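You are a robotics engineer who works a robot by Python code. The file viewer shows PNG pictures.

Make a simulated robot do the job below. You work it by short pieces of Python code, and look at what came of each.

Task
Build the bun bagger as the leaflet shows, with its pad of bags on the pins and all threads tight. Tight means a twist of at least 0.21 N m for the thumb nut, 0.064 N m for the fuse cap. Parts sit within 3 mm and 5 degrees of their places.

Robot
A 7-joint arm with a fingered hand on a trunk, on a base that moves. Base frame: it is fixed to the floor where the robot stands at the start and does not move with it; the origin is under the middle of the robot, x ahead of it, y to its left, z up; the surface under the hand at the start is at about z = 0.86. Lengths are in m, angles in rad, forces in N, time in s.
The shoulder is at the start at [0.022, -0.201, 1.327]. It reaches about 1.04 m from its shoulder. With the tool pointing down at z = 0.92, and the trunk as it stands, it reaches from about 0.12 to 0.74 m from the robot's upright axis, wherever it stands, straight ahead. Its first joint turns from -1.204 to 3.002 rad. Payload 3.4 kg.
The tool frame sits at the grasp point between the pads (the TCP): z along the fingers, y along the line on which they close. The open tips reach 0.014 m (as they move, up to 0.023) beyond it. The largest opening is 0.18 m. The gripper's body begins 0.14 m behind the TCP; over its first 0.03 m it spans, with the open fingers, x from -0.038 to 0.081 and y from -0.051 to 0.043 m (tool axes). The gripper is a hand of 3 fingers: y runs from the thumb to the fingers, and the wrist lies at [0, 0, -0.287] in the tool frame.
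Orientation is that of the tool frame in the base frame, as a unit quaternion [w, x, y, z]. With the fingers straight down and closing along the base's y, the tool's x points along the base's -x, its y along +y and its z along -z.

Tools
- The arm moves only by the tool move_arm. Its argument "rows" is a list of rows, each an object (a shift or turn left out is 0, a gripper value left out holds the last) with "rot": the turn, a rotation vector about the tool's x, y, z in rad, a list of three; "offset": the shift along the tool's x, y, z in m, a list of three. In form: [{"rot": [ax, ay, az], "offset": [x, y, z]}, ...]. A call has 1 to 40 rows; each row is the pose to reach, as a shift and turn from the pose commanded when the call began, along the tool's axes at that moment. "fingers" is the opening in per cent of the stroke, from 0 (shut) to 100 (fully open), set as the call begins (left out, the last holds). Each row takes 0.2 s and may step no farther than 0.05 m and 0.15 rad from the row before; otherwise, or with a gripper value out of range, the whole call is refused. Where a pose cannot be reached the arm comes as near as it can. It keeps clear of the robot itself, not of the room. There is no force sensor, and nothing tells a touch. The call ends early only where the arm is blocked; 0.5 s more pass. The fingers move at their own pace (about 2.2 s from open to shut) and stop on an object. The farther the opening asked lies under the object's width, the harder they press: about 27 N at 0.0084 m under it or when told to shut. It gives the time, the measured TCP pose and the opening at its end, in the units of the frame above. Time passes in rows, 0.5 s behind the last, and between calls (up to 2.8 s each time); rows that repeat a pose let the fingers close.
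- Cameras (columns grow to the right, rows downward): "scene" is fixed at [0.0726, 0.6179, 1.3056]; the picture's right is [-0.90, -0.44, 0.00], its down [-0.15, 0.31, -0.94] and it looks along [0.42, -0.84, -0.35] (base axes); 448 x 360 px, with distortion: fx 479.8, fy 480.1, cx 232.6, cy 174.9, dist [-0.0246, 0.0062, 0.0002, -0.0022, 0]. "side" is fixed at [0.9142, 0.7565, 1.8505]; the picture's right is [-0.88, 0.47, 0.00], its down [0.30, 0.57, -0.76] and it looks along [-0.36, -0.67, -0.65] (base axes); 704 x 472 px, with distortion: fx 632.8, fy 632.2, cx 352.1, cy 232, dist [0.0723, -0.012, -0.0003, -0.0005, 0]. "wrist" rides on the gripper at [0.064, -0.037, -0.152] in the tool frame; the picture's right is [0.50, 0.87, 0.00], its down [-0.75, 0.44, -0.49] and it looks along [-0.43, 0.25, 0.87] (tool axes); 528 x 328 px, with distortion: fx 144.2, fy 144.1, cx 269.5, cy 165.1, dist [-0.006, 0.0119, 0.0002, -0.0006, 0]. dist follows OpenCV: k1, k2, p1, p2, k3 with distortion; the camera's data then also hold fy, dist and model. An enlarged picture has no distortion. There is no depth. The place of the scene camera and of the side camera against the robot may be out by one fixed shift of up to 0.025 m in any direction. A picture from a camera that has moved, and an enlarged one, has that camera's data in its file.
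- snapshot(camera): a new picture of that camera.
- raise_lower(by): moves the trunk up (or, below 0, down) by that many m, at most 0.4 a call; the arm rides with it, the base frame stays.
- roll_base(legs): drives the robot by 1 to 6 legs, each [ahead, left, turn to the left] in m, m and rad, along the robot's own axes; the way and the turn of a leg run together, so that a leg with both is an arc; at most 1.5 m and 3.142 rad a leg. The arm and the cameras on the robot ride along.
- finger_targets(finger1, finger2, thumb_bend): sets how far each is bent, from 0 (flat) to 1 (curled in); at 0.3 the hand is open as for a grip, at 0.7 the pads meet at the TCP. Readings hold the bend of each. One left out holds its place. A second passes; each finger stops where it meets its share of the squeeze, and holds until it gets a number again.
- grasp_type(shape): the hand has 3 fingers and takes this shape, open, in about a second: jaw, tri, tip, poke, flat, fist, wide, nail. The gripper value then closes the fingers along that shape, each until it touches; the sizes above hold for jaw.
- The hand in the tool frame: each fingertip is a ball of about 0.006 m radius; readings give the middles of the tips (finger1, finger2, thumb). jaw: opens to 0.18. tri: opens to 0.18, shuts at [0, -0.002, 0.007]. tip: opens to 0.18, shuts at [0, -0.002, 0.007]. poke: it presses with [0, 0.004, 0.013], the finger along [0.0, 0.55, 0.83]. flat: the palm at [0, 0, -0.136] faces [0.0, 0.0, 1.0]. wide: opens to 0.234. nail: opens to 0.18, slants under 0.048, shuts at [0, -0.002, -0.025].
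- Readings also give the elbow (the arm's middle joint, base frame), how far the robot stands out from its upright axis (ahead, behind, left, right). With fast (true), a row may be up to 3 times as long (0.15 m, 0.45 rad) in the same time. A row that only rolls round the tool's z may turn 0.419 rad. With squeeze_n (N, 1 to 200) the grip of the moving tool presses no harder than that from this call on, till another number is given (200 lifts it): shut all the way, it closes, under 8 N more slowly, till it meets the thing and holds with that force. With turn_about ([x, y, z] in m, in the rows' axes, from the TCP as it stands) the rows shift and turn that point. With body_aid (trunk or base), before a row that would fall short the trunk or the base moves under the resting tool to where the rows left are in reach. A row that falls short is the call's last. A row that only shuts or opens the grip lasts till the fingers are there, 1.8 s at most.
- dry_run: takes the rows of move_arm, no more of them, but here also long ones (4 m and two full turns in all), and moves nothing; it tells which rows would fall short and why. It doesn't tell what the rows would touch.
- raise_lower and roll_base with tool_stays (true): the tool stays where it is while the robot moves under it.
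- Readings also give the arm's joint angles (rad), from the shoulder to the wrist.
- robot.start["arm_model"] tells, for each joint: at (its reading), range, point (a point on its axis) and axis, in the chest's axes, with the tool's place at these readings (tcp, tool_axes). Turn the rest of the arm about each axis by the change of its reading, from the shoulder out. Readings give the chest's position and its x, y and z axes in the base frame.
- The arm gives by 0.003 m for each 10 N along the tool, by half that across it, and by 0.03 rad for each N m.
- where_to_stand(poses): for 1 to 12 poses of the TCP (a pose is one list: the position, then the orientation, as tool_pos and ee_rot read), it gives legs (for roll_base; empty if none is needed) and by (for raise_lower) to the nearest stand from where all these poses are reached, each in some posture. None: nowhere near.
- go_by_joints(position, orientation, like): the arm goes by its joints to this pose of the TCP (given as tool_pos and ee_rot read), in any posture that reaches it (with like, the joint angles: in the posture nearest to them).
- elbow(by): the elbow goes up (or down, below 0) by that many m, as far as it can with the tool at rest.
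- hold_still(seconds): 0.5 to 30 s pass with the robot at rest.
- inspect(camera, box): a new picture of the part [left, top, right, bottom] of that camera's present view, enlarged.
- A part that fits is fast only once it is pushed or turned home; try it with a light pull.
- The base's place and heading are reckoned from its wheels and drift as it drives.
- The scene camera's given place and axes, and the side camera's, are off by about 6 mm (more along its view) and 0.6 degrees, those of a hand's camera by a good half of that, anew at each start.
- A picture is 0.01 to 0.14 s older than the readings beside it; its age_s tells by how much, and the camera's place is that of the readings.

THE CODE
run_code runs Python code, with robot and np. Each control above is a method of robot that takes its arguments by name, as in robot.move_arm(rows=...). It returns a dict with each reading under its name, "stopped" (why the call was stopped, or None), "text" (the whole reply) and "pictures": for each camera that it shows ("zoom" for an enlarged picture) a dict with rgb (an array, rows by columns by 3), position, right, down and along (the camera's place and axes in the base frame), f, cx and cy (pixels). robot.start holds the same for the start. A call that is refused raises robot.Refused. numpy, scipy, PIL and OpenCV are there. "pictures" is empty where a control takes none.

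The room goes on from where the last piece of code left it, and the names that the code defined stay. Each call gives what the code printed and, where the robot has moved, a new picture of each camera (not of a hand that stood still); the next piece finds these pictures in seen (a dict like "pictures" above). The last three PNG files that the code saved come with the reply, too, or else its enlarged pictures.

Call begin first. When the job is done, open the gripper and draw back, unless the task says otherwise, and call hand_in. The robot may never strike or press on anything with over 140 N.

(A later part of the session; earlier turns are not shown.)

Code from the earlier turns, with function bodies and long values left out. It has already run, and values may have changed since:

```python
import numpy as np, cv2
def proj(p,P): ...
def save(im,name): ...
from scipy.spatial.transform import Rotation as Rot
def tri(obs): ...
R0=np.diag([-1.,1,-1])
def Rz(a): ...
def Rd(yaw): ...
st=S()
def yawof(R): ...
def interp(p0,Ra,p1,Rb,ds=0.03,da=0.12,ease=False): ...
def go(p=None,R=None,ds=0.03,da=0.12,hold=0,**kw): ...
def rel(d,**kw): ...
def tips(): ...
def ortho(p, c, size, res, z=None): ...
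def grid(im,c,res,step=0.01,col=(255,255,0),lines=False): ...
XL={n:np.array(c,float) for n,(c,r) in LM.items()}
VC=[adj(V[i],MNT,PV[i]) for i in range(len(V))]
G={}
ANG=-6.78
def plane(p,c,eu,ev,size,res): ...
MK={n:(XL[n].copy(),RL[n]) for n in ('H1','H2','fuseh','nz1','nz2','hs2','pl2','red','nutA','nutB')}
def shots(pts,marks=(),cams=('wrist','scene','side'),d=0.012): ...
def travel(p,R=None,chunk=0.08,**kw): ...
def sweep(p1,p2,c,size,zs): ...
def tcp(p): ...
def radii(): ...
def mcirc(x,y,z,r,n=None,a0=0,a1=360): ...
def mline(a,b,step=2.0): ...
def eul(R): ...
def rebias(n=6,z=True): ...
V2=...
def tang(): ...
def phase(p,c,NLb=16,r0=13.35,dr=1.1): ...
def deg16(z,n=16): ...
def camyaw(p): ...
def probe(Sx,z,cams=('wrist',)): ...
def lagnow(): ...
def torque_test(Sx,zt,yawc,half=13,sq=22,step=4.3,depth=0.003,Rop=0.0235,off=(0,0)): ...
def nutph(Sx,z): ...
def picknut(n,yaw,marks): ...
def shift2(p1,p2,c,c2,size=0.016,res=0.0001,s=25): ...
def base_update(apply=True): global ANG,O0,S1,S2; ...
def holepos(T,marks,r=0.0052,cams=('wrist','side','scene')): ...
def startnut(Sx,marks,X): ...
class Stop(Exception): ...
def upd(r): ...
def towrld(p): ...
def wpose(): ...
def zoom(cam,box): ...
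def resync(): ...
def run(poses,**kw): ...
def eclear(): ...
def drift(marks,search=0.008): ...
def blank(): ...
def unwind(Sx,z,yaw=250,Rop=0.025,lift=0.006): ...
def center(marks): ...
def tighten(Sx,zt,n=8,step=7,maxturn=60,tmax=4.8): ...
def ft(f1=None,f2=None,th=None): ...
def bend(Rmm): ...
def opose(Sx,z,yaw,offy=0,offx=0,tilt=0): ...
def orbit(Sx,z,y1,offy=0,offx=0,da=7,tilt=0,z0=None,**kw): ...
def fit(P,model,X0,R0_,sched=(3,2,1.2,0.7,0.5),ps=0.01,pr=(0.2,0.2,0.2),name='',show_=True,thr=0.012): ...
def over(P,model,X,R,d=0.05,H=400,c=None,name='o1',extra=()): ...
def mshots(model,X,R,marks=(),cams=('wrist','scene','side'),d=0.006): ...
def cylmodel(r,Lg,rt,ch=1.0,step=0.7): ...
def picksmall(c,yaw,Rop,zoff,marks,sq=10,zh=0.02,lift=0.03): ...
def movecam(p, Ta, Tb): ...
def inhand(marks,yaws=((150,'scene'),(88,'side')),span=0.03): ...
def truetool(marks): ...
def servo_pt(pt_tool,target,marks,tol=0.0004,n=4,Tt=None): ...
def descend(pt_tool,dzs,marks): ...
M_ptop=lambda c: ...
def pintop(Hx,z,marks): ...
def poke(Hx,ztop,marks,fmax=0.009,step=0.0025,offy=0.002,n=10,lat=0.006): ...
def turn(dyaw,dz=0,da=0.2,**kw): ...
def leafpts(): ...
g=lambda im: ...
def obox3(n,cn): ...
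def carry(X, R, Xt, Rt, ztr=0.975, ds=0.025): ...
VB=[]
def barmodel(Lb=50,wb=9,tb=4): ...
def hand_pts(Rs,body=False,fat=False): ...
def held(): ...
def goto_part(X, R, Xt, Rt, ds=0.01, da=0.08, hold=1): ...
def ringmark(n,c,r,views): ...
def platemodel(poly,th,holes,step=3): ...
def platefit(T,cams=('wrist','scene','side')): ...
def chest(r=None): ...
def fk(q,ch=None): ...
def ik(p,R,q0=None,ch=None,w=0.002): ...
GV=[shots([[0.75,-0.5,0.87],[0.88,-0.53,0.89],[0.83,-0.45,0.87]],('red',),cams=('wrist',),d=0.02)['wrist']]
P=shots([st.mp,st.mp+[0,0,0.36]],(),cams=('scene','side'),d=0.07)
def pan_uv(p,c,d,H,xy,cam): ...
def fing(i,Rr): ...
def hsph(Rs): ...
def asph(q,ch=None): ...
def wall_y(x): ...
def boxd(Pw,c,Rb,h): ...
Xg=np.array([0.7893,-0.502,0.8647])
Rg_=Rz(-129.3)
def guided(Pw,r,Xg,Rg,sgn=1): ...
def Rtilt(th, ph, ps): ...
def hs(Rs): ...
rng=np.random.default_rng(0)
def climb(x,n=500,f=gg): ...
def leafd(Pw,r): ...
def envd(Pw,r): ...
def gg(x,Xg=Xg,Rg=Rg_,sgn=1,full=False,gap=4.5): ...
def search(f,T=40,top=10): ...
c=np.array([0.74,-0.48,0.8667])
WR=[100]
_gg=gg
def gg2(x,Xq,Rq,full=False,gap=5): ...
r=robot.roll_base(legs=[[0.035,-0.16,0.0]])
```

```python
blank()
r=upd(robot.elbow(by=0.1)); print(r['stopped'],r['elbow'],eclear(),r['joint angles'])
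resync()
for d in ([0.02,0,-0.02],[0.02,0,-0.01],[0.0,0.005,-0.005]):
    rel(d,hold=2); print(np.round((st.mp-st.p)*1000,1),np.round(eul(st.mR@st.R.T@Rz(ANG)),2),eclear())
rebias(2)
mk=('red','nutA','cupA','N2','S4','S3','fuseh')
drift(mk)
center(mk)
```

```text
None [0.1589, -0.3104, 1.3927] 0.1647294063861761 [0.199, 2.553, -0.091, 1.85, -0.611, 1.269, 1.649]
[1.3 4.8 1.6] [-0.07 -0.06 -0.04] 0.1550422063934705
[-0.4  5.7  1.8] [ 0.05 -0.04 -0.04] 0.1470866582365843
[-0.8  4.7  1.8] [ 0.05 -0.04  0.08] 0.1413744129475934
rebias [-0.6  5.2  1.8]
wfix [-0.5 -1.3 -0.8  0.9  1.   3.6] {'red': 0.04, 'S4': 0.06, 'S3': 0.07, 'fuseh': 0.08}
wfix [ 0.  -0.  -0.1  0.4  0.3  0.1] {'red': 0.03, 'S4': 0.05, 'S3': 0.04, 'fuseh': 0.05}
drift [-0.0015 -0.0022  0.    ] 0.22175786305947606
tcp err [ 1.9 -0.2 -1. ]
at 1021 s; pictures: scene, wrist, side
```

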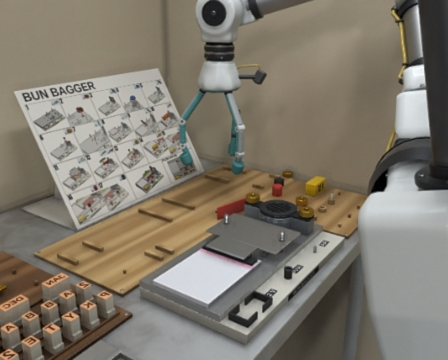

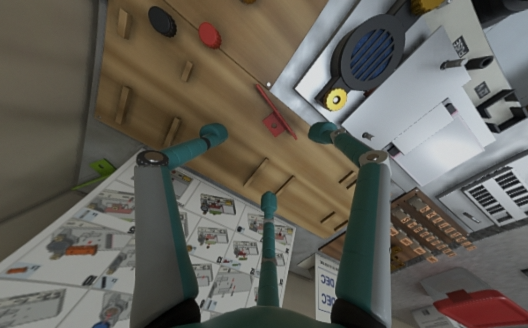

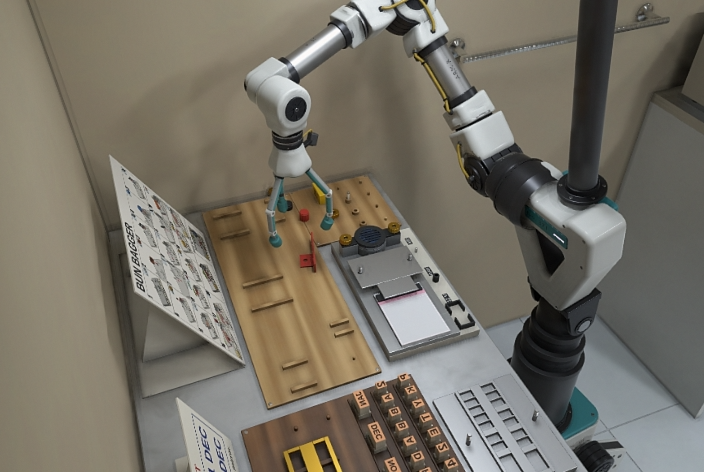

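```python
Xe=np.array([0.712,-0.494,0.8647])
def dragpose(x,Xh,dz=0):
    th,ph,ps,R2=x[:4]; Rt=Rtilt(th,ph,ps); b=fing(1,R2)[0]; return Xh+[0,0,0.0043+dz]-Rt@b/1000,Rt
def dg(x,full=False):
    out={}
    for Xh in (Xg,Xe):
        p,Rt=dragpose(x,Xh); H=hs(np.array([12,x[3],8])); Pw=p+H[:,:3]@Rt.T/1000; r=H[:,3]/1000; m=np.ones(len(H),bool); m[32:36]=False
        d=envd(Pw[m],r[m]); d['table']=d['table']*2+8; d['guide']=(guided(Pw[m],r[m],Xh,Rg_)*1000).min()*3
        w=p-Rt[:,2]*0.287; d['wrist']=(w[1]-wall_y(w[0]))*993-100; d['reach']=(0.715-np.linalg.norm(w-SH))*1000+15
        for k,v in d.items(): out[k]=min(out.get(k,1e9),v)
    return (min(out.values()),out) if full else min(out.values())
SH=fk(st.r['joint angles'])[2][1]; print(SH)
lo=np.array([0,-200,-75,70,0,0,0]); hi=np.array([25,-30,-15,104,1,1,1]); rs=[]
for k in range(8):
    b,x=climb(lo+(hi-lo)*rng.random(7),700,dg); rs.append((b,x)); print('%.1f'%b,np.round(x[:4]),{k:round(float(v)) for k,v in dg(x,True)[1].items()})
xd=max(rs,key=lambda a:a[0])[1]
for Xh in (Xg,Xe):
    p,Rt=dragpose(xd,Xh); q,e=ik(p,Rt); A_=asph(q); print(p,q,e,envd(A_[:15,:3],A_[:15,3]),envd(A_[15:,:3],A_[15:,3]))
```

```text
[ 0.1194 -0.0965  1.0741]
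8.3 [  25. -106.  -28.   96.] {'leaf': 8, 'wall': 8, 'table': 8, 'guide': 9, 'wrist': 55, 'reach': 52}
15.5 [  18. -134.  -40.  104.] {'leaf': 18, 'wall': 16, 'table': 15, 'guide': 18, 'wrist': 22, 'reach': 15}
-13.2 [  1. -71. -61.  95.] {'leaf': -13, 'wall': 37, 'table': -13, 'guide': 34, 'wrist': -13, 'reach': 39}
12.8 [  15. -140.  -44.  104.] {'leaf': 20, 'wall': 21, 'table': 13, 'guide': 21, 'wrist': 15, 'reach': 13}
1.3 [ 25. -99. -22.  78.] {'leaf': 3, 'wall': 1, 'table': 1, 'guide': 1, 'wrist': 50, 'reach': 47}
16.2 [  19. -133.  -39.  104.] {'leaf': 16, 'wall': 16, 'table': 16, 'guide': 17, 'wrist': 26, 'reach': 16}
13.9 [  20. -125.  -36.  102.] {'leaf': 14, 'wall': 14, 'table': 14, 'guide': 15, 'wrist': 35, 'reach': 25}
15.4 [  18. -130.  -39.   98.] {'leaf': 16, 'wall': 16, 'table': 15, 'guide': 15, 'wrist': 27, 'reach': 15}
[ 0.6897 -0.4824  0.8923] [-0.8146  2.5456  0.0475  0.6286 -0.6483  1.516   1.8359] 9.394231952345487e-05 {'leaf': np.float64(96.93609956860735), 'wall': np.float64(24.454880503958325), 'table': np.float64(276.81064745096126)} {'leaf': np.float64(359.59414945191384), 'wall': np.float64(96.9653947836166), 'table': np.float64(262.63722970393525)}
[ 0.6124 -0.4744  0.8923] [-0.4963  2.4936 -0.1067  1.1054 -0.7333  1.3376  1.9666] 2.6429152776286732e-05 {'leaf': np.float64(155.52730836787302), 'wall': np.float64(21.25672801375627), 'table': np.float64(269.558943822578)} {'leaf': np.float64(451.62339090096634), 'wall': np.float64(70.00087618037814), 'table': np.float64(335.4779884423486)}
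at 1021 s; pictures: none, as the robot has not moved
```

```python
blank()
print('stick top',sweep(GV[0],GV[1],np.array([0.655,-0.466,0.875]),0.025,np.arange(0.866,0.884,0.0005)))
def armclear():
    A_=asph(np.array(st.r['joint angles'])); H=hsph(radii()[0]); Pw=st.mp+H[:,:3]@st.mR.T/1000
    return dict(fore=round(envd(A_[:15,:3],A_[:15,3])['wall']),elbow=round(envd(A_[15:,:3],A_[15:,3])['wall']),**{k:round(v) for k,v in envd(Pw,H[:,3]/1000).items()})
def safego(p,R,chunk=0.04,ca=0.3,lim=45,**kw):
    for pi,Ri in interp(st.p,st.R,np.array(p,float),R,chunk,ca):
        if armclear()['elbow']<lim+15: upd(robot.elbow(by=0.05))
        go(pi,Ri,**kw); kw.pop('fingers',None); a=armclear()
        if a['elbow']<20 or min(a['fore'],a['wall'],a['leaf'])<6: print('too near',a); raise Stop('near')
    y=yawof(st.R); st.yaw=y+360*round((st.yaw-y)/360); print(a,st.r['joint angles'])
xd=np.array([19,-133,-39,102.])
ft(bend(14),bend(102),bend(10)); print(radii())
p,Rt=dragpose(xd,Xe,0.06)
safego([0.62,-0.34,0.99],Rd(-39)); safego([0.63,-0.43,0.97],Rt); safego(p+[0.02,0,0],Rt); rel([0,0,0],hold=1)
print(np.round((st.mp-st.p)*1000,1),tips()*1000)
```

```text
stick top (np.float64(0.8755), 0.83)
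(array([17. , 88.1, 18.3]), array([7.8, 8. , 8.7]))
{'fore': 84, 'elbow': 55, 'leaf': 47, 'wall': 128, 'table': 104} [-0.152, 2.471, -0.019, 1.393, -0.637, 1.326, 2.126]
{'fore': 72, 'elbow': 66, 'leaf': 16, 'wall': 61, 'table': 80} [-0.454, 2.457, 0.195, 1.051, -0.941, 1.602, 2.08]
{'fore': 30, 'elbow': 72, 'leaf': 42, 'wall': 16, 'table': 63} [-0.487, 2.494, 0.021, 0.963, -0.806, 1.525, 1.944]
[-0.3  0.1  1.3] [[ 13.3   8.1   7.3]
 [-87.7  51.1   6.2]
 [ -0.1 -11.2   7.6]]
at 1036 s; pictures: scene, wrist, side
```

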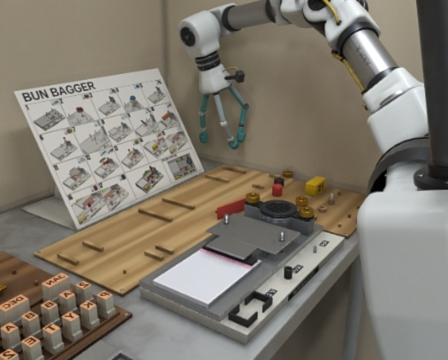

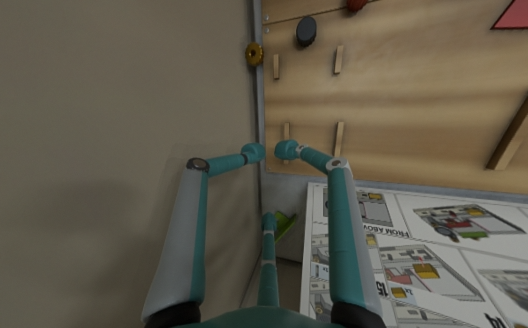

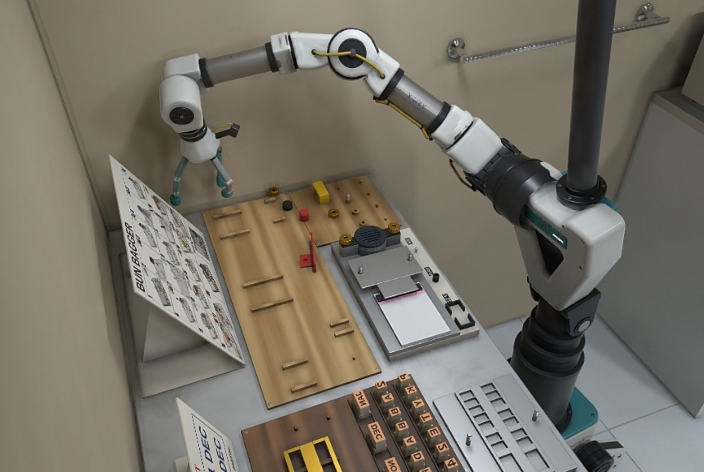

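```python
blank()
c=XL['red'].copy(); print(c,MK['red'])
aw=np.degrees(np.arctan2(-0.1823+0.2828,0.5233-0.4836)); Rr_=Rz(aw-90); print(aw)
cands=[(i,p) for i,p in enumerate(list(VC)+list(V2)+list(VB)+GV)]
ims=[]
for i,p in cands:
    uv=proj(p,[c+Rr_@np.array(v)/1000 for v in ((-20,-70,24),(-20,45,24),(14,0,0))])
    h,w=p['rgb'].shape[:2]
    if (uv>0).all() and (uv[:,0]<w).all() and (uv[:,1]<h).all(): ims.append((np.linalg.norm(p['position']-c),i,p))
ims.sort(key=lambda a:a[0]); print([(round(a,2),i) for a,i,_ in ims])
def gplane(p,X,R,z,res=0.00016):
    im=plane(p,X+R@np.array([-5,-12,z])/1000,-R[:,1],-R[:,0],(0.128,0.056),res); h,w=im.shape[:2]
    for xx in range(-30,21,10):
        for yy in range(-70,51,10): cv2.drawMarker(im,(int(round(w/2-.5-(yy+12)/1000/res)),int(round(h/2-.5-(xx+5)/1000/res))),(0,255,255) if (xx or yy) else (255,255,0),cv2.MARKER_CROSS,4,1)
    return im
save(np.vstack([np.hstack([gplane(p,MK['red'][0],Rr_,z) for z in (0,23.5)]) for _,i,p in ims[:4]]),'o1')
```

```text
[ 0.528  -0.2259  0.8706] (array([ 0.528 , -0.2259,  0.8706]), 0.004850878768927763)
68.44474718574064
[(np.float64(0.29), 5), (np.float64(0.29), 11), (np.float64(0.29), 10), (np.float64(0.32), 7), (np.float64(0.34), 6), (np.float64(0.37), 8), (np.float64(0.37), 2), (np.float64(0.38), 0), (np.float64(0.38), 13), (np.float64(0.42), 3), (np.float64(0.43), 4)]
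at 1036 s; pictures: o1.png
```

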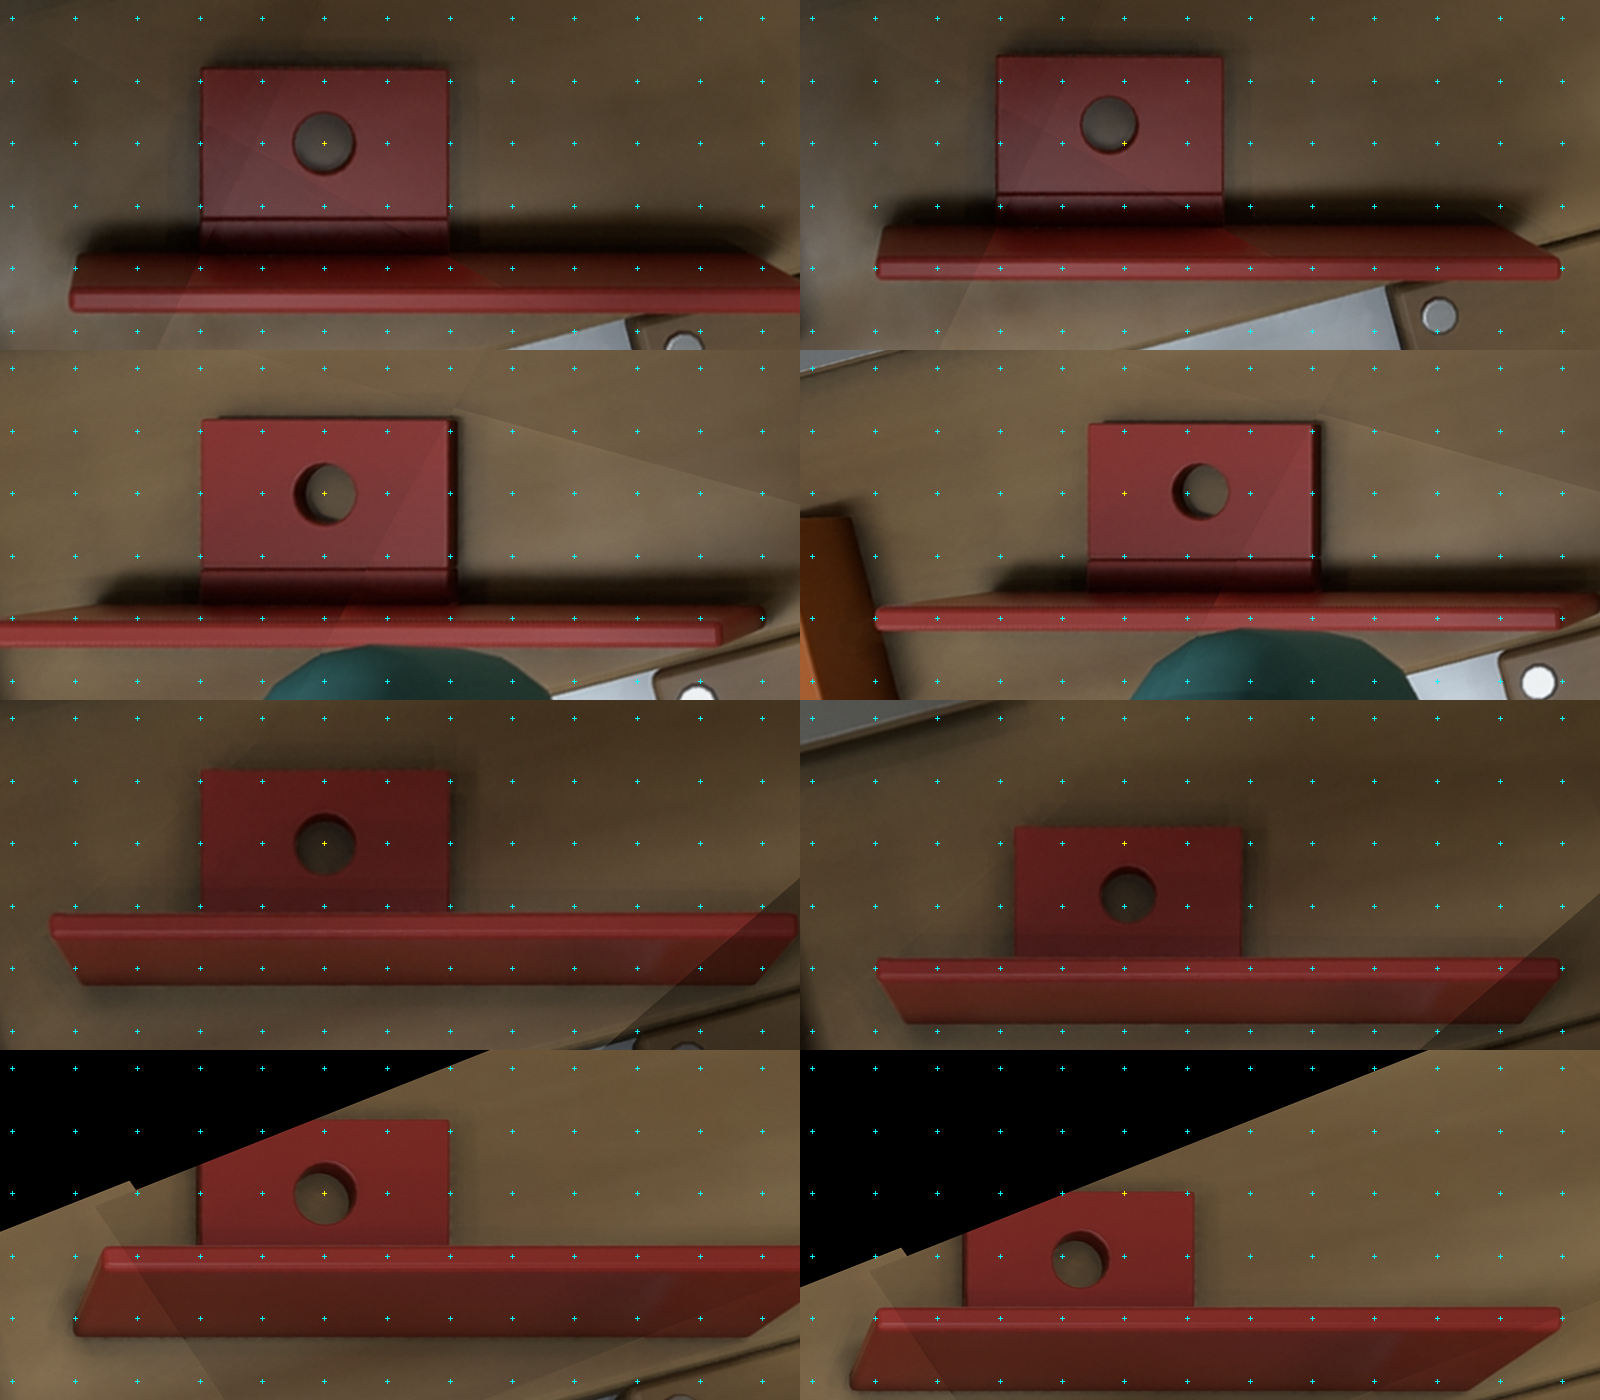

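```python
blank()
def boxedges(lo_,hi_,c,step=2.0,inset=0.15):
    lo_=np.array(lo_,float)+inset; hi_=np.array(hi_,float)-inset; out=[]
    vis={(a,s):(c[a]>hi_[a]+0.04*np.linalg.norm(c) if s else c[a]<lo_[a]-0.04*np.linalg.norm(c)) for a in range(3) for s in (0,1)}
    for a in range(3):
        b,d=[k for k in range(3) if k!=a]
        for sb in (0,1):
            for sd in (0,1):
                if vis[(b,sb)] or vis[(d,sd)]:
                    A_=lo_.copy(); A_[b]=(lo_,hi_)[sb][b]; A_[d]=(lo_,hi_)[sd][d]; B_=A_.copy(); B_[a]=hi_[a]; A_[a]+=0.5;B_[a]-=0.5; out.append(mline(A_,B_,step))
    return np.vstack(out)
def hidden(M,c,lo_,hi_):
    d=c-M[:,:3]; d[np.abs(d)<1e-9]=1e-9; t0=(np.array(lo_)+0.3-M[:,:3])/d; t1=(np.array(hi_)-0.3-M[:,:3])/d
    return np.maximum(np.minimum(t0,t1).max(1),0)<np.maximum(t0,t1).min(1)
def guidemodel(sgn):
    wl,wh=[-22,15*sgn-55,-4],[-18,15*sgn+55,24]; tl,th=[-18,-20,-4],[12,20,0]
    def m(c):
        T=boxedges(tl,th,c,1.5); T=T[T[:,0]>-17.5]; T=np.vstack([T,mcirc(0,0,0,4.8,n=32)]); T=T[~hidden(T,c,wl,wh)]
        Wm=boxedges(wl,wh,c,2.5); Wm=Wm[~hidden(Wm,c,[-19,-20,-5],th)]
        return np.vstack([T,Wm])
    return m
M_green=guidemodel(1); M_red=guidemodel(-1)
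for n in ('cap','knob'): print(n,G[n])
P=mshots(M_green,Xg,Rg_,(),('wrist',))
X1,R1=fit({'a':GV[0],'b':GV[1]},M_green,Xg,Rg_,pr=(0.002,0.002,0.1),ps=(0.01,0.01,0.0002)); print(X1,yawof(R1@R0))
X2,R2=fit(P,M_green,X1,R1,pr=(0.002,0.002,0.1),ps=(0.01,0.01,0.0002)); print(X2,yawof(R2@R0))
over({'wrist':P['wrist']},M_green,X2,R2,d=0.08,H=800)
```

```text
cap (array([ 0.4654, -0.3653,  0.8899]), 0.011345613929303553)
knob (array([ 0.4842, -0.4243,  0.883 ]), 0.012286376815702597)
 loc [ 440.2 -270.7  864.8] rot [   0.01    0.12 -121.74] {'a': '107/297', 'b': '112/296'}
[ 0.7894 -0.5018  0.8648] -129.2779938126429
 loc [ 442.6 -270.   864.8] rot [   0.01    0.1  -121.89] {'wrist': '68/296'}
[ 0.7918 -0.5014  0.8648] -129.42238332422207
at 1036 s; pictures: o1.png
```

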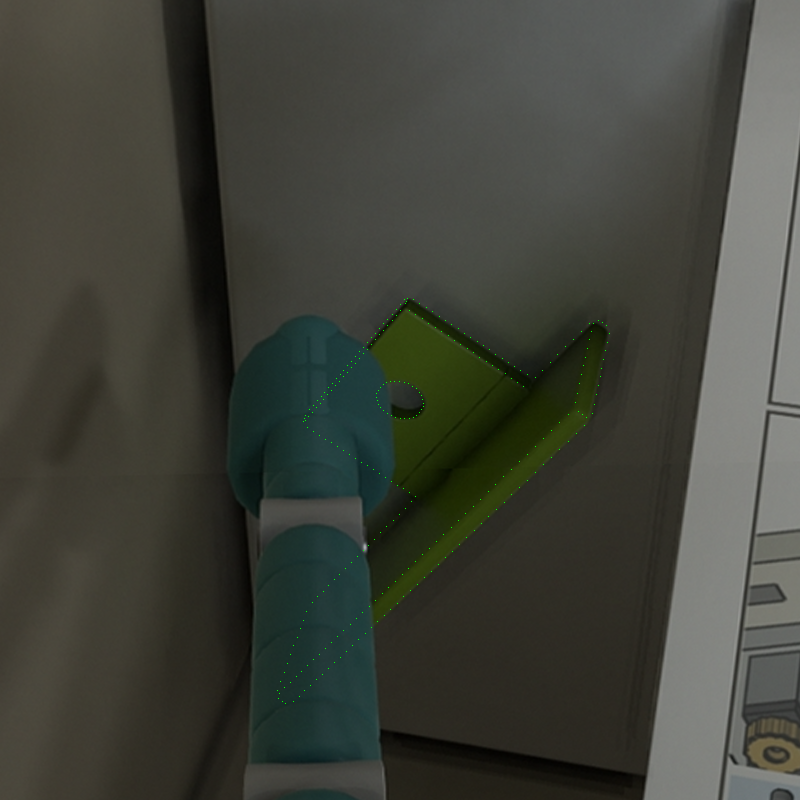

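```python
blank()
xd=np.array([20,-140,-39,102.]); print(dg(xd,True))
def ball(i,Tt=None):
    tp,tR=Tt or (st.mp,st.mR); return tp+tR@(tips()[i]+[0,0,0.002])
p,Rt=dragpose(xd,X2*0.4+Xe*0.6,0.022); safego(p,Rt,ds=0.012)
p,Rt=dragpose(xd,X2,0.012); safego(p,Rt,chunk=0.02,ds=0.008); rel([0,0,0],hold=1)
P=mshots(M_green,X2,R2,(),('wrist',)); X2,R2=fit(P,M_green,X2,R2,pr=(0.002,0.002,0.1),ps=(0.01,0.01,0.0005)); Tt=tcp(P['wrist'])
print(X2,'ball-hole',np.round((ball(1,Tt)-X2)*1000,1),np.round((ball(1)-X2)*1000,1),'others',ball(0,Tt),ball(2,Tt),np.round((st.mp-st.p)*1000,1))
over({'wrist':P['wrist']},M_green,X2,R2,d=0.08,H=800,extra=[ball(1,Tt)])
```

```text
(np.float64(-0.7473298923678229), {'leaf': np.float64(15.11120324124166), 'wall': np.float64(16.543824628342183), 'table': np.float64(27.489164931155393), 'guide': np.float64(14.716410836774866), 'wrist': np.float64(24.459720885535845), 'reach': np.float64(-0.7473298923678229)})
{'fore': 27, 'elbow': 70, 'leaf': 32, 'wall': 16, 'table': 25} [-0.635, 2.457, 0.164, 0.84, -0.867, 1.581, 1.941]
{'fore': 29, 'elbow': 100, 'leaf': 15, 'wall': 18, 'table': 14} [-0.866, 2.543, 0.192, 0.492, -0.757, 1.663, 1.812]
 loc [ 441.5 -268.8  864.2] rot [   0.06    0.09 -121.37] {'wrist': '91/297'}
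[ 0.7909 -0.5001  0.8642] ball-hole [ 0.9  0.5 14.8] [-0.  -0.3 15.9] others [ 0.6887 -0.4675  0.8985] [ 0.6876 -0.4904  0.9038] [-0.2  0.8  0.6]
at 1042 s; pictures: scene, wrist, side, o1.png
```

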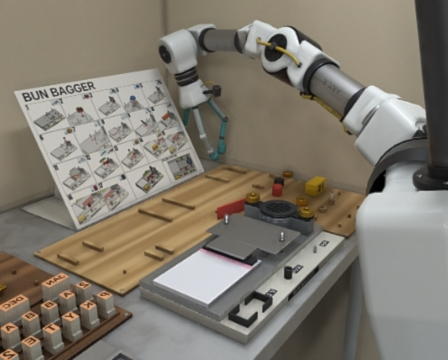

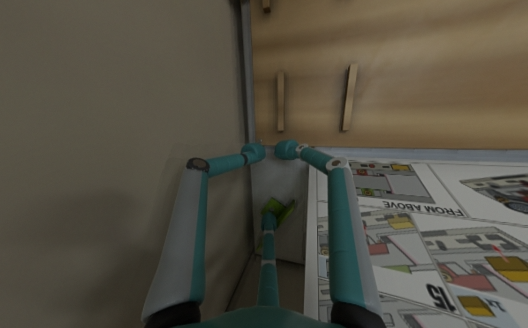

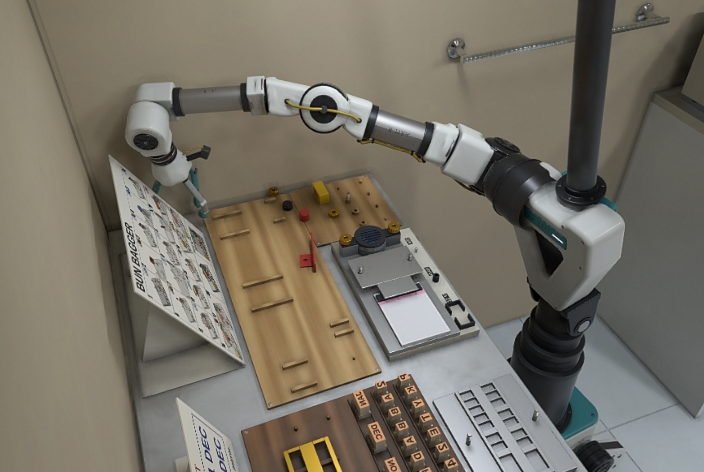

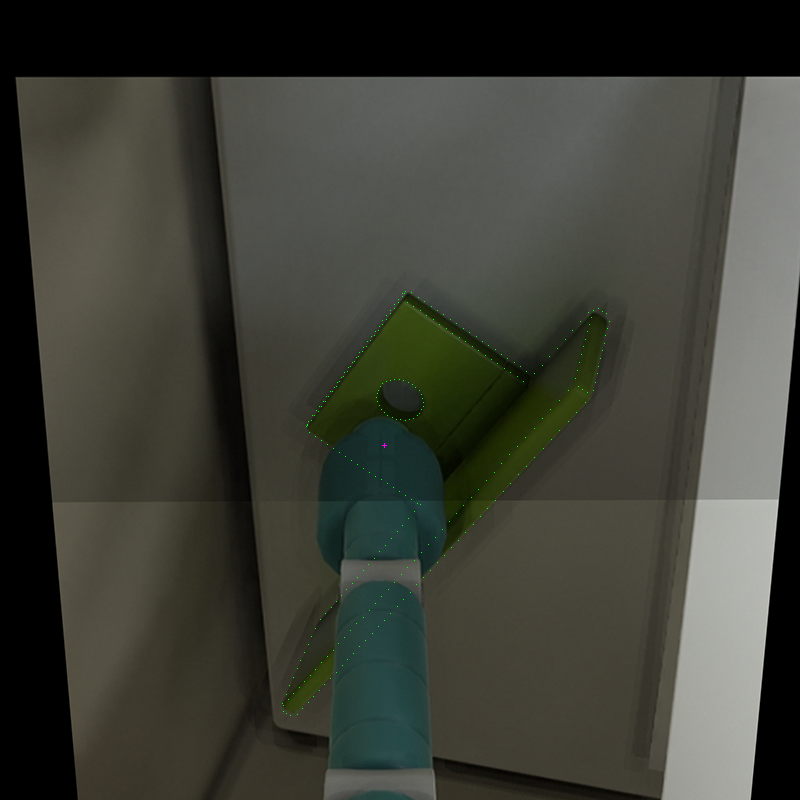

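```python
blank()
t0_=tips()[1].copy()
rel([-0.0007,-0.0004,-0.008],ds=0.003,hold=1); e0=st.mp-st.p
def rep(): print('ball',np.round((ball(1)-X2)*1000,1),'err',np.round((st.mp-st.p)*1000,1),'fing',np.round((tips()[1]-t0_)*1000,1),'rot',np.round(np.degrees(Rot.from_matrix(st.mR@st.R.T).as_rotvec()),2))
rep()
for i in range(4):
    rel([0,0,-0.0015],ds=0.001,hold=1); rep()
P=mshots(M_green,X2,R2,(),('wrist',)); X3,R3=fit(P,M_green,X2,R2,pr=(0.002,0.002,0.1),ps=(0.01,0.01,0.0005)); Tt=tcp(P['wrist'])
print(X3,'ball-hole',np.round((ball(1,Tt)-X3)*1000,1))
over({'wrist':P['wrist']},M_green,X3,R3,d=0.06,H=600,extra=[ball(1,Tt)])
```

```text
ball [-1.5 -2.3  8.6] err [-0.9 -0.4  1.3] fing [0. 0. 0.] rot [ 0.05 -0.34 -0.12]
ball [-1.  -2.6  6.9] err [-0.4 -0.9  1.3] fing [0. 0. 0.] rot [ 0.1  -0.22 -0.03]
ball [-0.8 -0.6  5.4] err [-0.3  0.9  1.1] fing [0. 0. 0.] rot [ 0.07 -0.31  0.1 ]
ball [-0.9 -1.5  4.6] err [-0.4  0.   1.8] fing [0. 0. 0.] rot [ 0.07 -0.31  0.1 ]
ball [-1.2 -1.6  2.7] err [-0.7 -0.1  1.4] fing [0. 0. 0.] rot [ 0.07 -0.31  0.1 ]
 loc [ 443.7 -268.5  863.8] rot [   0.1     0.09 -121.5 ] {'wrist': '113/296'}
[ 0.7931 -0.5001  0.8638] ball-hole [-1.2  0.1  3.4]
at 1046 s; pictures: scene, wrist, side, o1.png
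```

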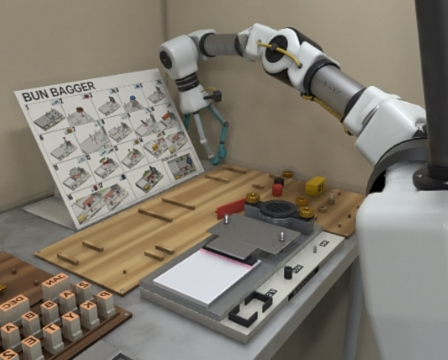

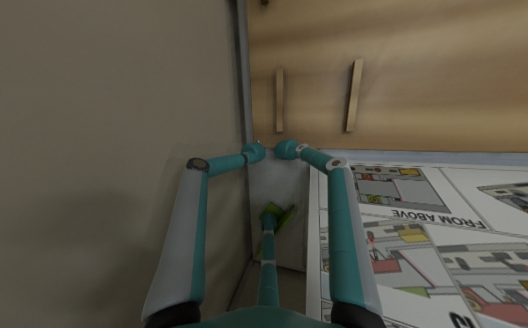

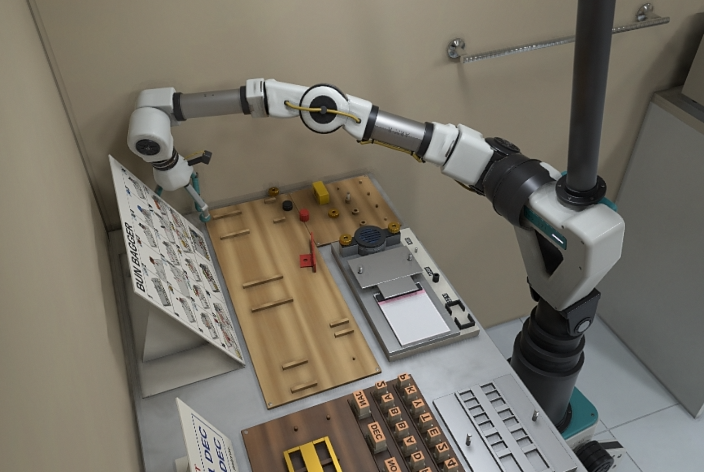

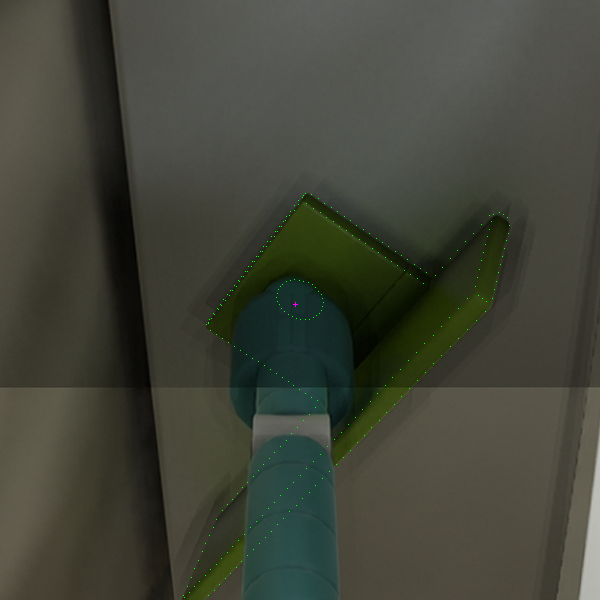

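```python
blank()
rel([0,0,-0.0015],ds=0.001,hold=1); rep()
dv=(Xe-np.array([0.7894,-0.5018,0.8647])); dv/=np.linalg.norm(dv)
rel(dv*0.015,ds=0.003,hold=1); rep()
P=mshots(M_green,X3+dv*0.013,R3,(),('wrist',)); X4,R4=fit(P,M_green,X3+dv*0.013,R3,sched=(5,3,2,1.2,0.7),pr=(0.002,0.002,0.1),ps=(0.01,0.01,0.0005)); Tt=tcp(P['wrist'])
print(X4,'ball-hole',np.round((ball(1,Tt)-X4)*1000,1),armclear())
over({'wrist':P['wrist']},M_green,X4,R4,d=0.08,H=700,extra=[ball(1,Tt)])
```

```text
ball [-0.5 -2.2  3.7] err [0.5 0.6 2.4] fing [-0.2 -1.5 -0.7] rot [-0.01 -0.54  0.02]
ball [-13.3   2.1   2.2] err [-0.3  1.4  1.2] fing [-1.3  1.7 -2. ] rot [-0.14 -0.23  0.12]
 loc [ 426.9 -270.8  863.9] rot [   0.09    0.1  -120.01] {'wrist': '46/296'}
[ 0.7761 -0.5001  0.8639] ball-hole [4.1 2.1 1.4] {'fore': 27, 'elbow': 88, 'leaf': 17, 'wall': 18, 'table': 0}
at 1050 s; pictures: scene, wrist, side, o1.png
```

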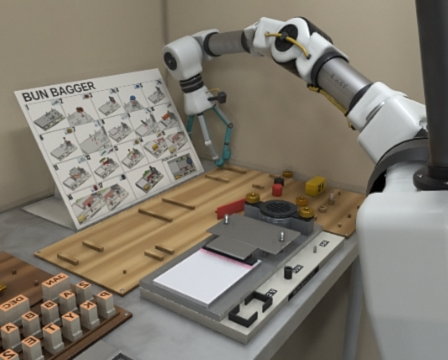

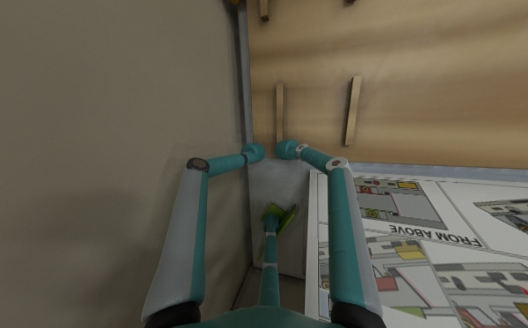

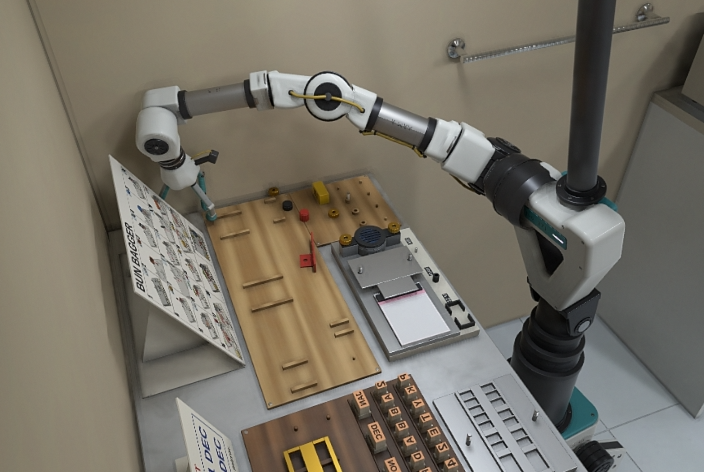

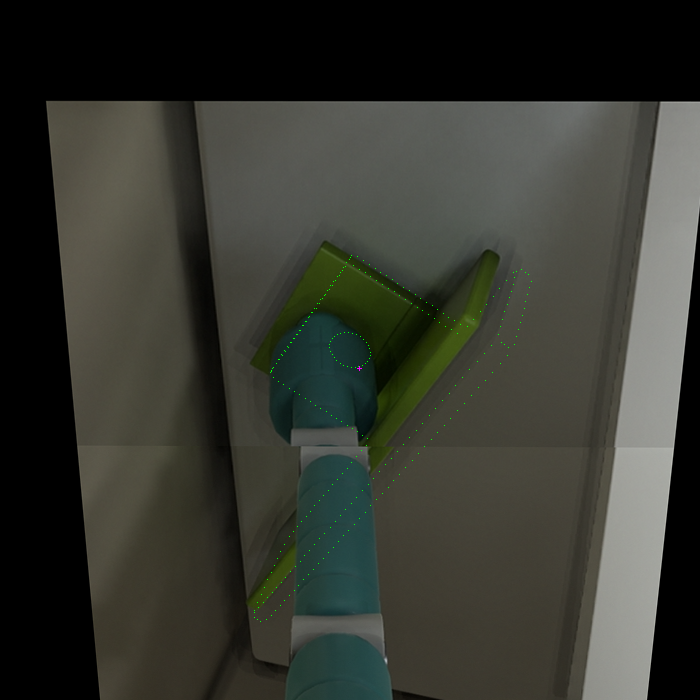

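```python
blank()
upd(robot.hold_still(seconds=1)); rep(); print(tips()*1000)
P=mshots(M_green,X4,R4,(),('wrist',)); Tt=tcp(P['wrist']); print(Tt[0],st.mp,eul(Tt[1]@st.mR.T@Rz(ANG)))
b=ball(1,Tt); X5=np.array([b[0],b[1],0.8642])
X4,R4=fit(P,M_green,X5,R3,sched=(6,4,3,2,1.2,0.7),pr=(0.002,0.002,0.1),ps=(0.01,0.01,0.0005))
print(X4,'ball-hole',np.round((ball(1,Tt)-X4)*1000,1),armclear())
over({'wrist':P['wrist']},M_green,X4,R4,d=0.08,H=700,extra=[ball(1,Tt)])
```

```text
ball [-15.5   5.2   1.2] err [-0.3  1.2  0.8] fing [ 2.6  3.2 -1.5] rot [-0.29 -0.32  0.04]
[[ 13.3   8.1   7.3]
 [-85.1  54.3   4.7]
 [ -0.1 -11.2   7.6]]
[ 0.6823 -0.4792  0.894 ] [ 0.6799 -0.4793  0.8949] [0.15 0.16 0.08]
 loc [ 430.9 -268.7  864. ] rot [   0.08    0.12 -116.03] {'wrist': '44/268'}
[ 0.7804 -0.4986  0.864 ] ball-hole [-2.6  4.   0.3] {'fore': 27, 'elbow': 88, 'leaf': 17, 'wall': 18, 'table': 0}
at 1052 s; pictures: scene, wrist, side, o1.png
```

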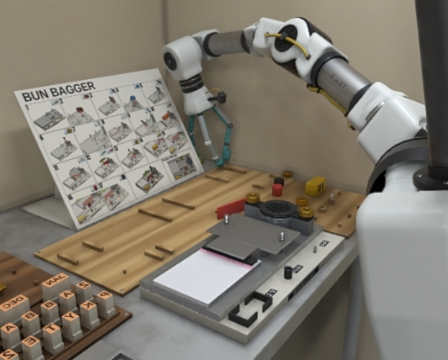

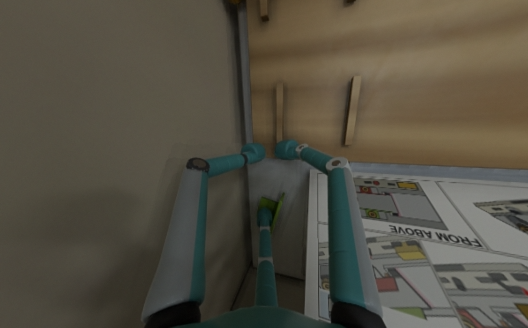

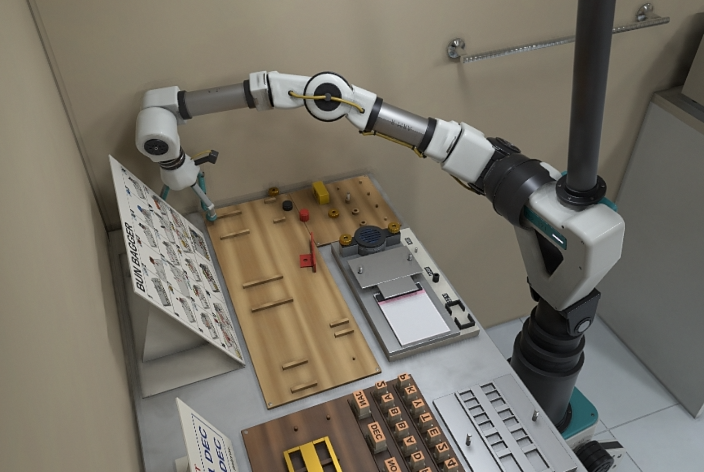

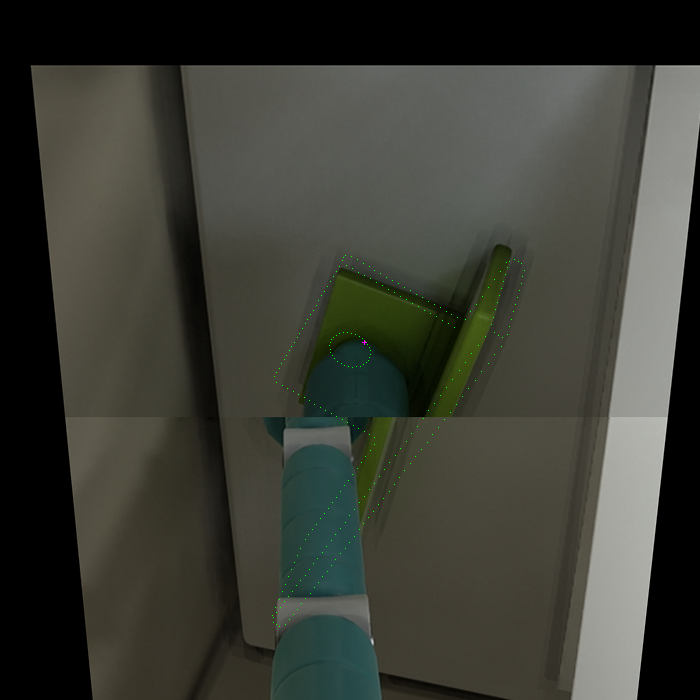

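```python
blank()
rel([0,0,0.016],ds=0.006,hold=2); rep(); print(tips()*1000)
Xq=np.array([0.779,-0.5,0.8642]); P=shots([Xq,Xq+[0.07,0,0.02],Xq+[-0.04,0.03,0.02]],(),('wrist',),d=0.03)
c=Xq; save(np.hstack([grid(ortho(P['wrist'],c+[0.01,0,0],(0.16,0.14),0.00022,z),c+[0.01,0,0],0.00022,0.02) for z in (0.8645,0.888)]),'o1')
```

```text
ball [-15.4  -7.7  17.5] err [-0.9  0.9  0.4] fing [-6.1 -6.2 -0.1] rot [-0.06 -0.02  0.08]
[[ 13.3   8.1   7.3]
 [-93.8  44.9   6.1]
 [ -0.1 -11.2   7.6]]
at 1054 s; pictures: scene, wrist, side, o1.png
```

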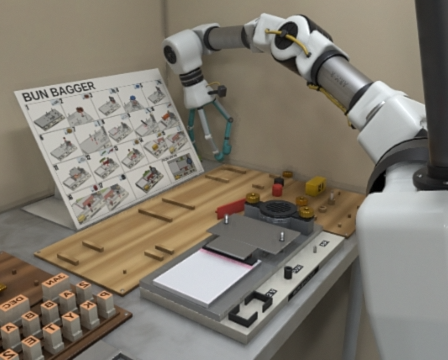

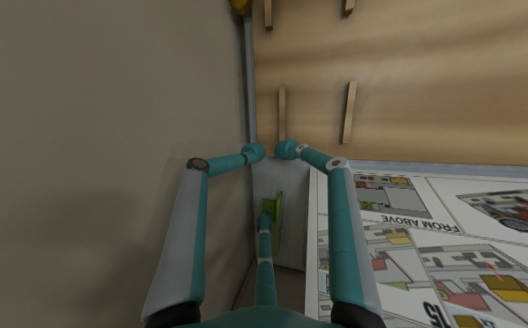

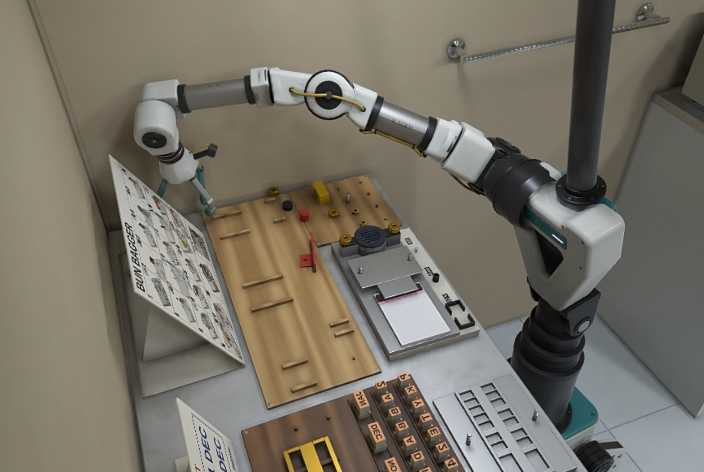

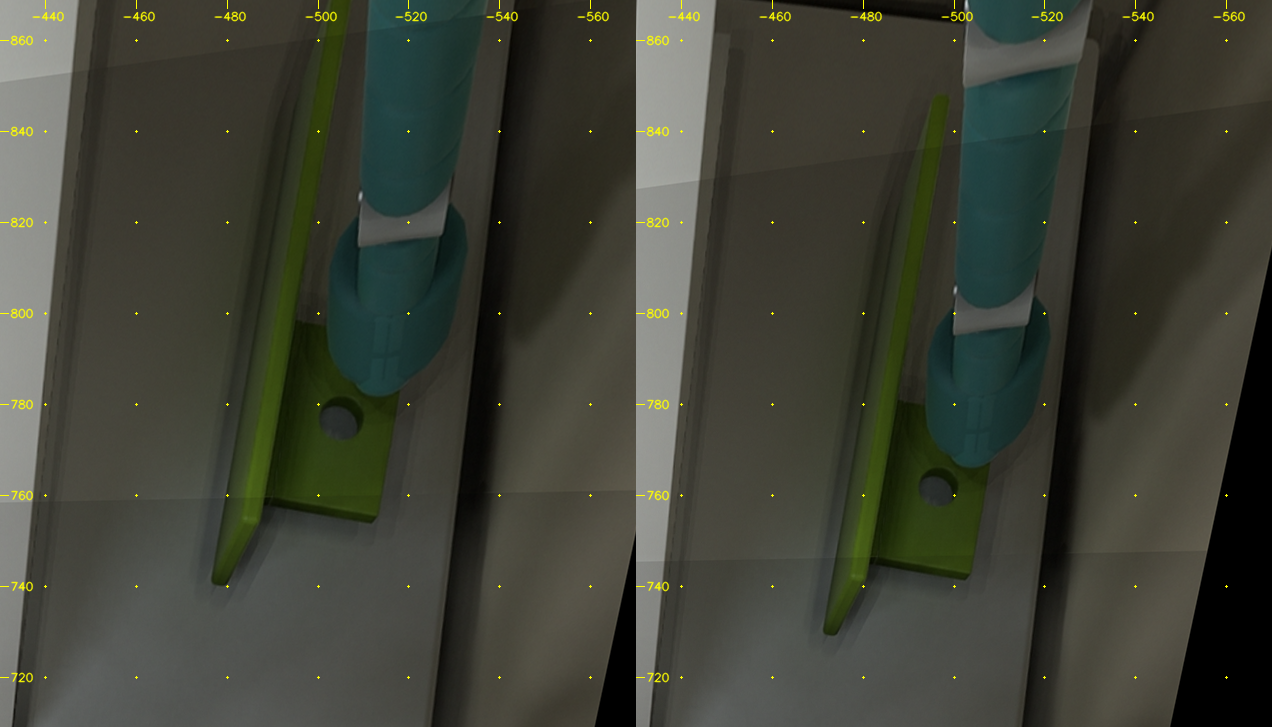

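```python
blank()
X4,R4=fit(P,M_green,np.array([0.777,-0.505,0.8642]),Rz(-99.5),pr=(0.002,0.002,0.1),ps=(0.01,0.01,0.0005)); print(X4,yawof(R4@R0))
upd(robot.hold_still(seconds=0.5)); print(tips()*1000)
Xc=np.array([X4[0]-0.002,X4[1]-0.0005,0.8647]); Rc_=Rz(yawof(R4@R0))
lo=np.array([0,-130,-130,-35,8,-6,8]); hi=np.array([70,20,230,15,20,6,45])
for Xq in (Xc,Xc+[-0.048,0.008,0]):
    print(Xq); b2=search(lambda x,full=False:gg2(x,np.array(Xq),Rc_,full=full),25,7)
```

```text
loc [ 428.9 -275.9  863.7] rot [ -0.09   0.03 -92.38] {'wrist': '176/278'}
[ 0.7774 -0.5054  0.8637] -99.91263893241992
[[ 13.3   8.1   7.3]
 [-93.8  44.9   6.1]
 [ -0.1 -11.2   7.6]]
[ 0.7754 -0.5059  0.8647]
3.1 [ 36. -19. 221. -32.  20.  -6.  10.] {'leaf': 3, 'wall': 12, 'table': 31, 'guide': 13, 'wrist': 3} [10. 15.  4.] [-0.38  0.99 -0.61]
2.6 [ 36. -20. 221. -29.  20.  -2.  21.] {'leaf': 3, 'wall': 11, 'table': 24, 'guide': 22, 'wrist': 3} [21. 11. 10.] [-0.38  0.99 -0.61]
2.5 [ 38. -19. 220. -28.  20.  -2.  29.] {'leaf': 2, 'wall': 11, 'table': 23, 'guide': 22, 'wrist': 3} [29. 10. 11.] [-0.37  0.98 -0.61]
2.5 [ 42. -18. 220. -29.  20.  -3.  25.] {'leaf': 2, 'wall': 11, 'table': 24, 'guide': 22, 'wrist': 2} [25. 12.  9.] [-0.38  0.99 -0.61]
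2.4 [ 47. -16. 220. -33.  20.  -6.  25.] {'leaf': 2, 'wall': 11, 'table': 25, 'guide': 22, 'wrist': 2} [25. 15.  4.] [-0.38  0.99 -0.61]
2.3 [ 44. -17. 219. -33.  20.  -6.  25.] {'leaf': 2, 'wall': 12, 'table': 29, 'guide': 22, 'wrist': 3} [25. 14.  5.] [-0.36  0.98 -0.63]
2.2 [ 24. -24. 219. -30.  20.  -4.  15.] {'leaf': 2, 'wall': 12, 'table': 31, 'guide': 11, 'wrist': 3} [15. 13.  7.] [-0.35  0.98 -0.63]
[ 0.7274 -0.4979  0.8647]
17.6 [ 29. -27. 205. -28.  20.  -4.  26.] {'leaf': 18, 'wall': 21, 'table': 18, 'guide': 19, 'wrist': 18} [26. 14.  5.] [-0.11  0.91 -0.8 ]
17.5 [ 28. -28. 204. -28.  20.  -4.  33.] {'leaf': 18, 'wall': 22, 'table': 18, 'guide': 22, 'wrist': 18} [33. 14.  5.] [-0.1  0.9 -0.8]
17.5 [ 25. -30. 203. -28.  20.  -4.  30.] {'leaf': 17, 'wall': 22, 'table': 18, 'guide': 18, 'wrist': 18} [30. 14.  5.] [-0.08  0.89 -0.82]
17.5 [ 25. -30. 202. -28.  20.  -4.  38.] {'leaf': 17, 'wall': 22, 'table': 18, 'guide': 22, 'wrist': 18} [38. 14.  5.] [-0.07  0.89 -0.82]
17.5 [ 29. -27. 205. -28.  20.  -4.  29.] {'leaf': 17, 'wall': 21, 'table': 17, 'guide': 22, 'wrist': 18} [29. 14.  5.] [-0.11  0.91 -0.79]
17.5 [ 24. -32. 203. -28.  20.  -3.  36.] {'leaf': 17, 'wall': 22, 'table': 19, 'guide': 22, 'wrist': 18} [36. 13.  6.] [-0.08  0.89 -0.81]
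17.4 [ 24. -31. 203. -28.  20.  -5.  30.] {'leaf': 17, 'wall': 22, 'table': 18, 'guide': 18, 'wrist': 18} [30. 15.  4.] [-0.08  0.89 -0.82]
at 1055 s; pictures: scene, wrist, side
```

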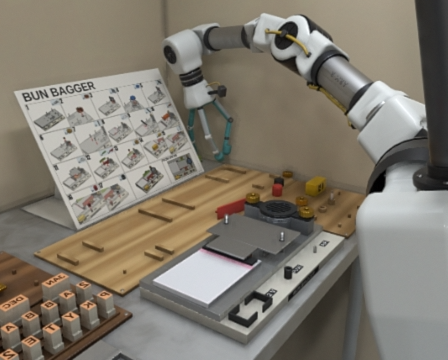

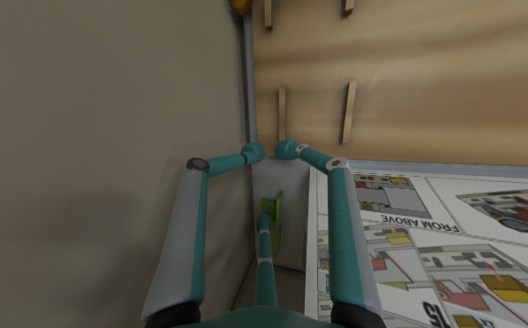

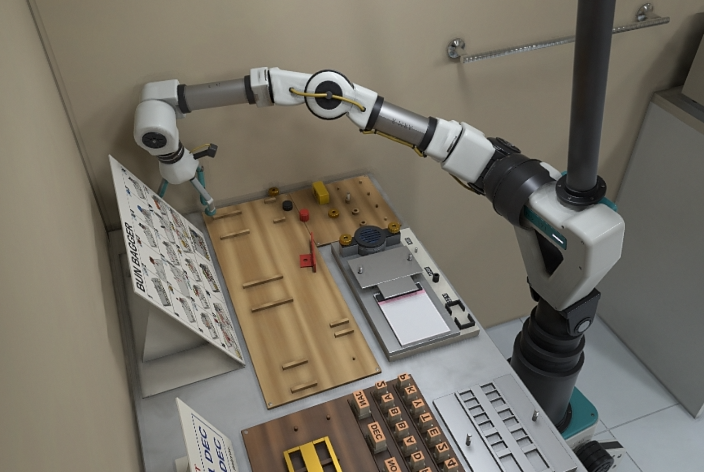

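```python
blank()
ft(f2=bend(101)); print(tips()*1000,tang())
upd(robot.hold_still(seconds=1)); print(tips()*1000,tang())
P=mshots(M_green,X4,R4,(),('wrist',)); X4,R4=fit(P,M_green,X4,R4,pr=(0.002,0.002,0.1),ps=(0.01,0.01,0.0005)); Tt=tcp(P['wrist'])
print(X4,'ball-hole',np.round((ball(1,Tt)-X4)*1000,1),armclear())
over({'wrist':P['wrist']},M_green,X4,R4,d=0.08,H=700,extra=[ball(1,Tt)])
```

```text
[[ 13.3   8.1   7.3]
 [-88.3  51.1   4.9]
 [ -0.1 -11.2   7.6]] [ 0.4 -0.1 -0.1]
[[ 13.3   8.1   7.3]
 [-88.3  51.1   4.9]
 [ -0.1 -11.2   7.6]] [ 0.4 -0.1 -0.1]
 loc [ 429.2 -276.   863.5] rot [ -0.11   0.05 -92.39] {'wrist': '150/278'}
[ 0.7777 -0.5056  0.8635] ball-hole [-1.   6.2 17.2] {'fore': 28, 'elbow': 90, 'leaf': 20, 'wall': 17, 'table': 15}
at 1057 s; pictures: scene, wrist, side, o1.png
```

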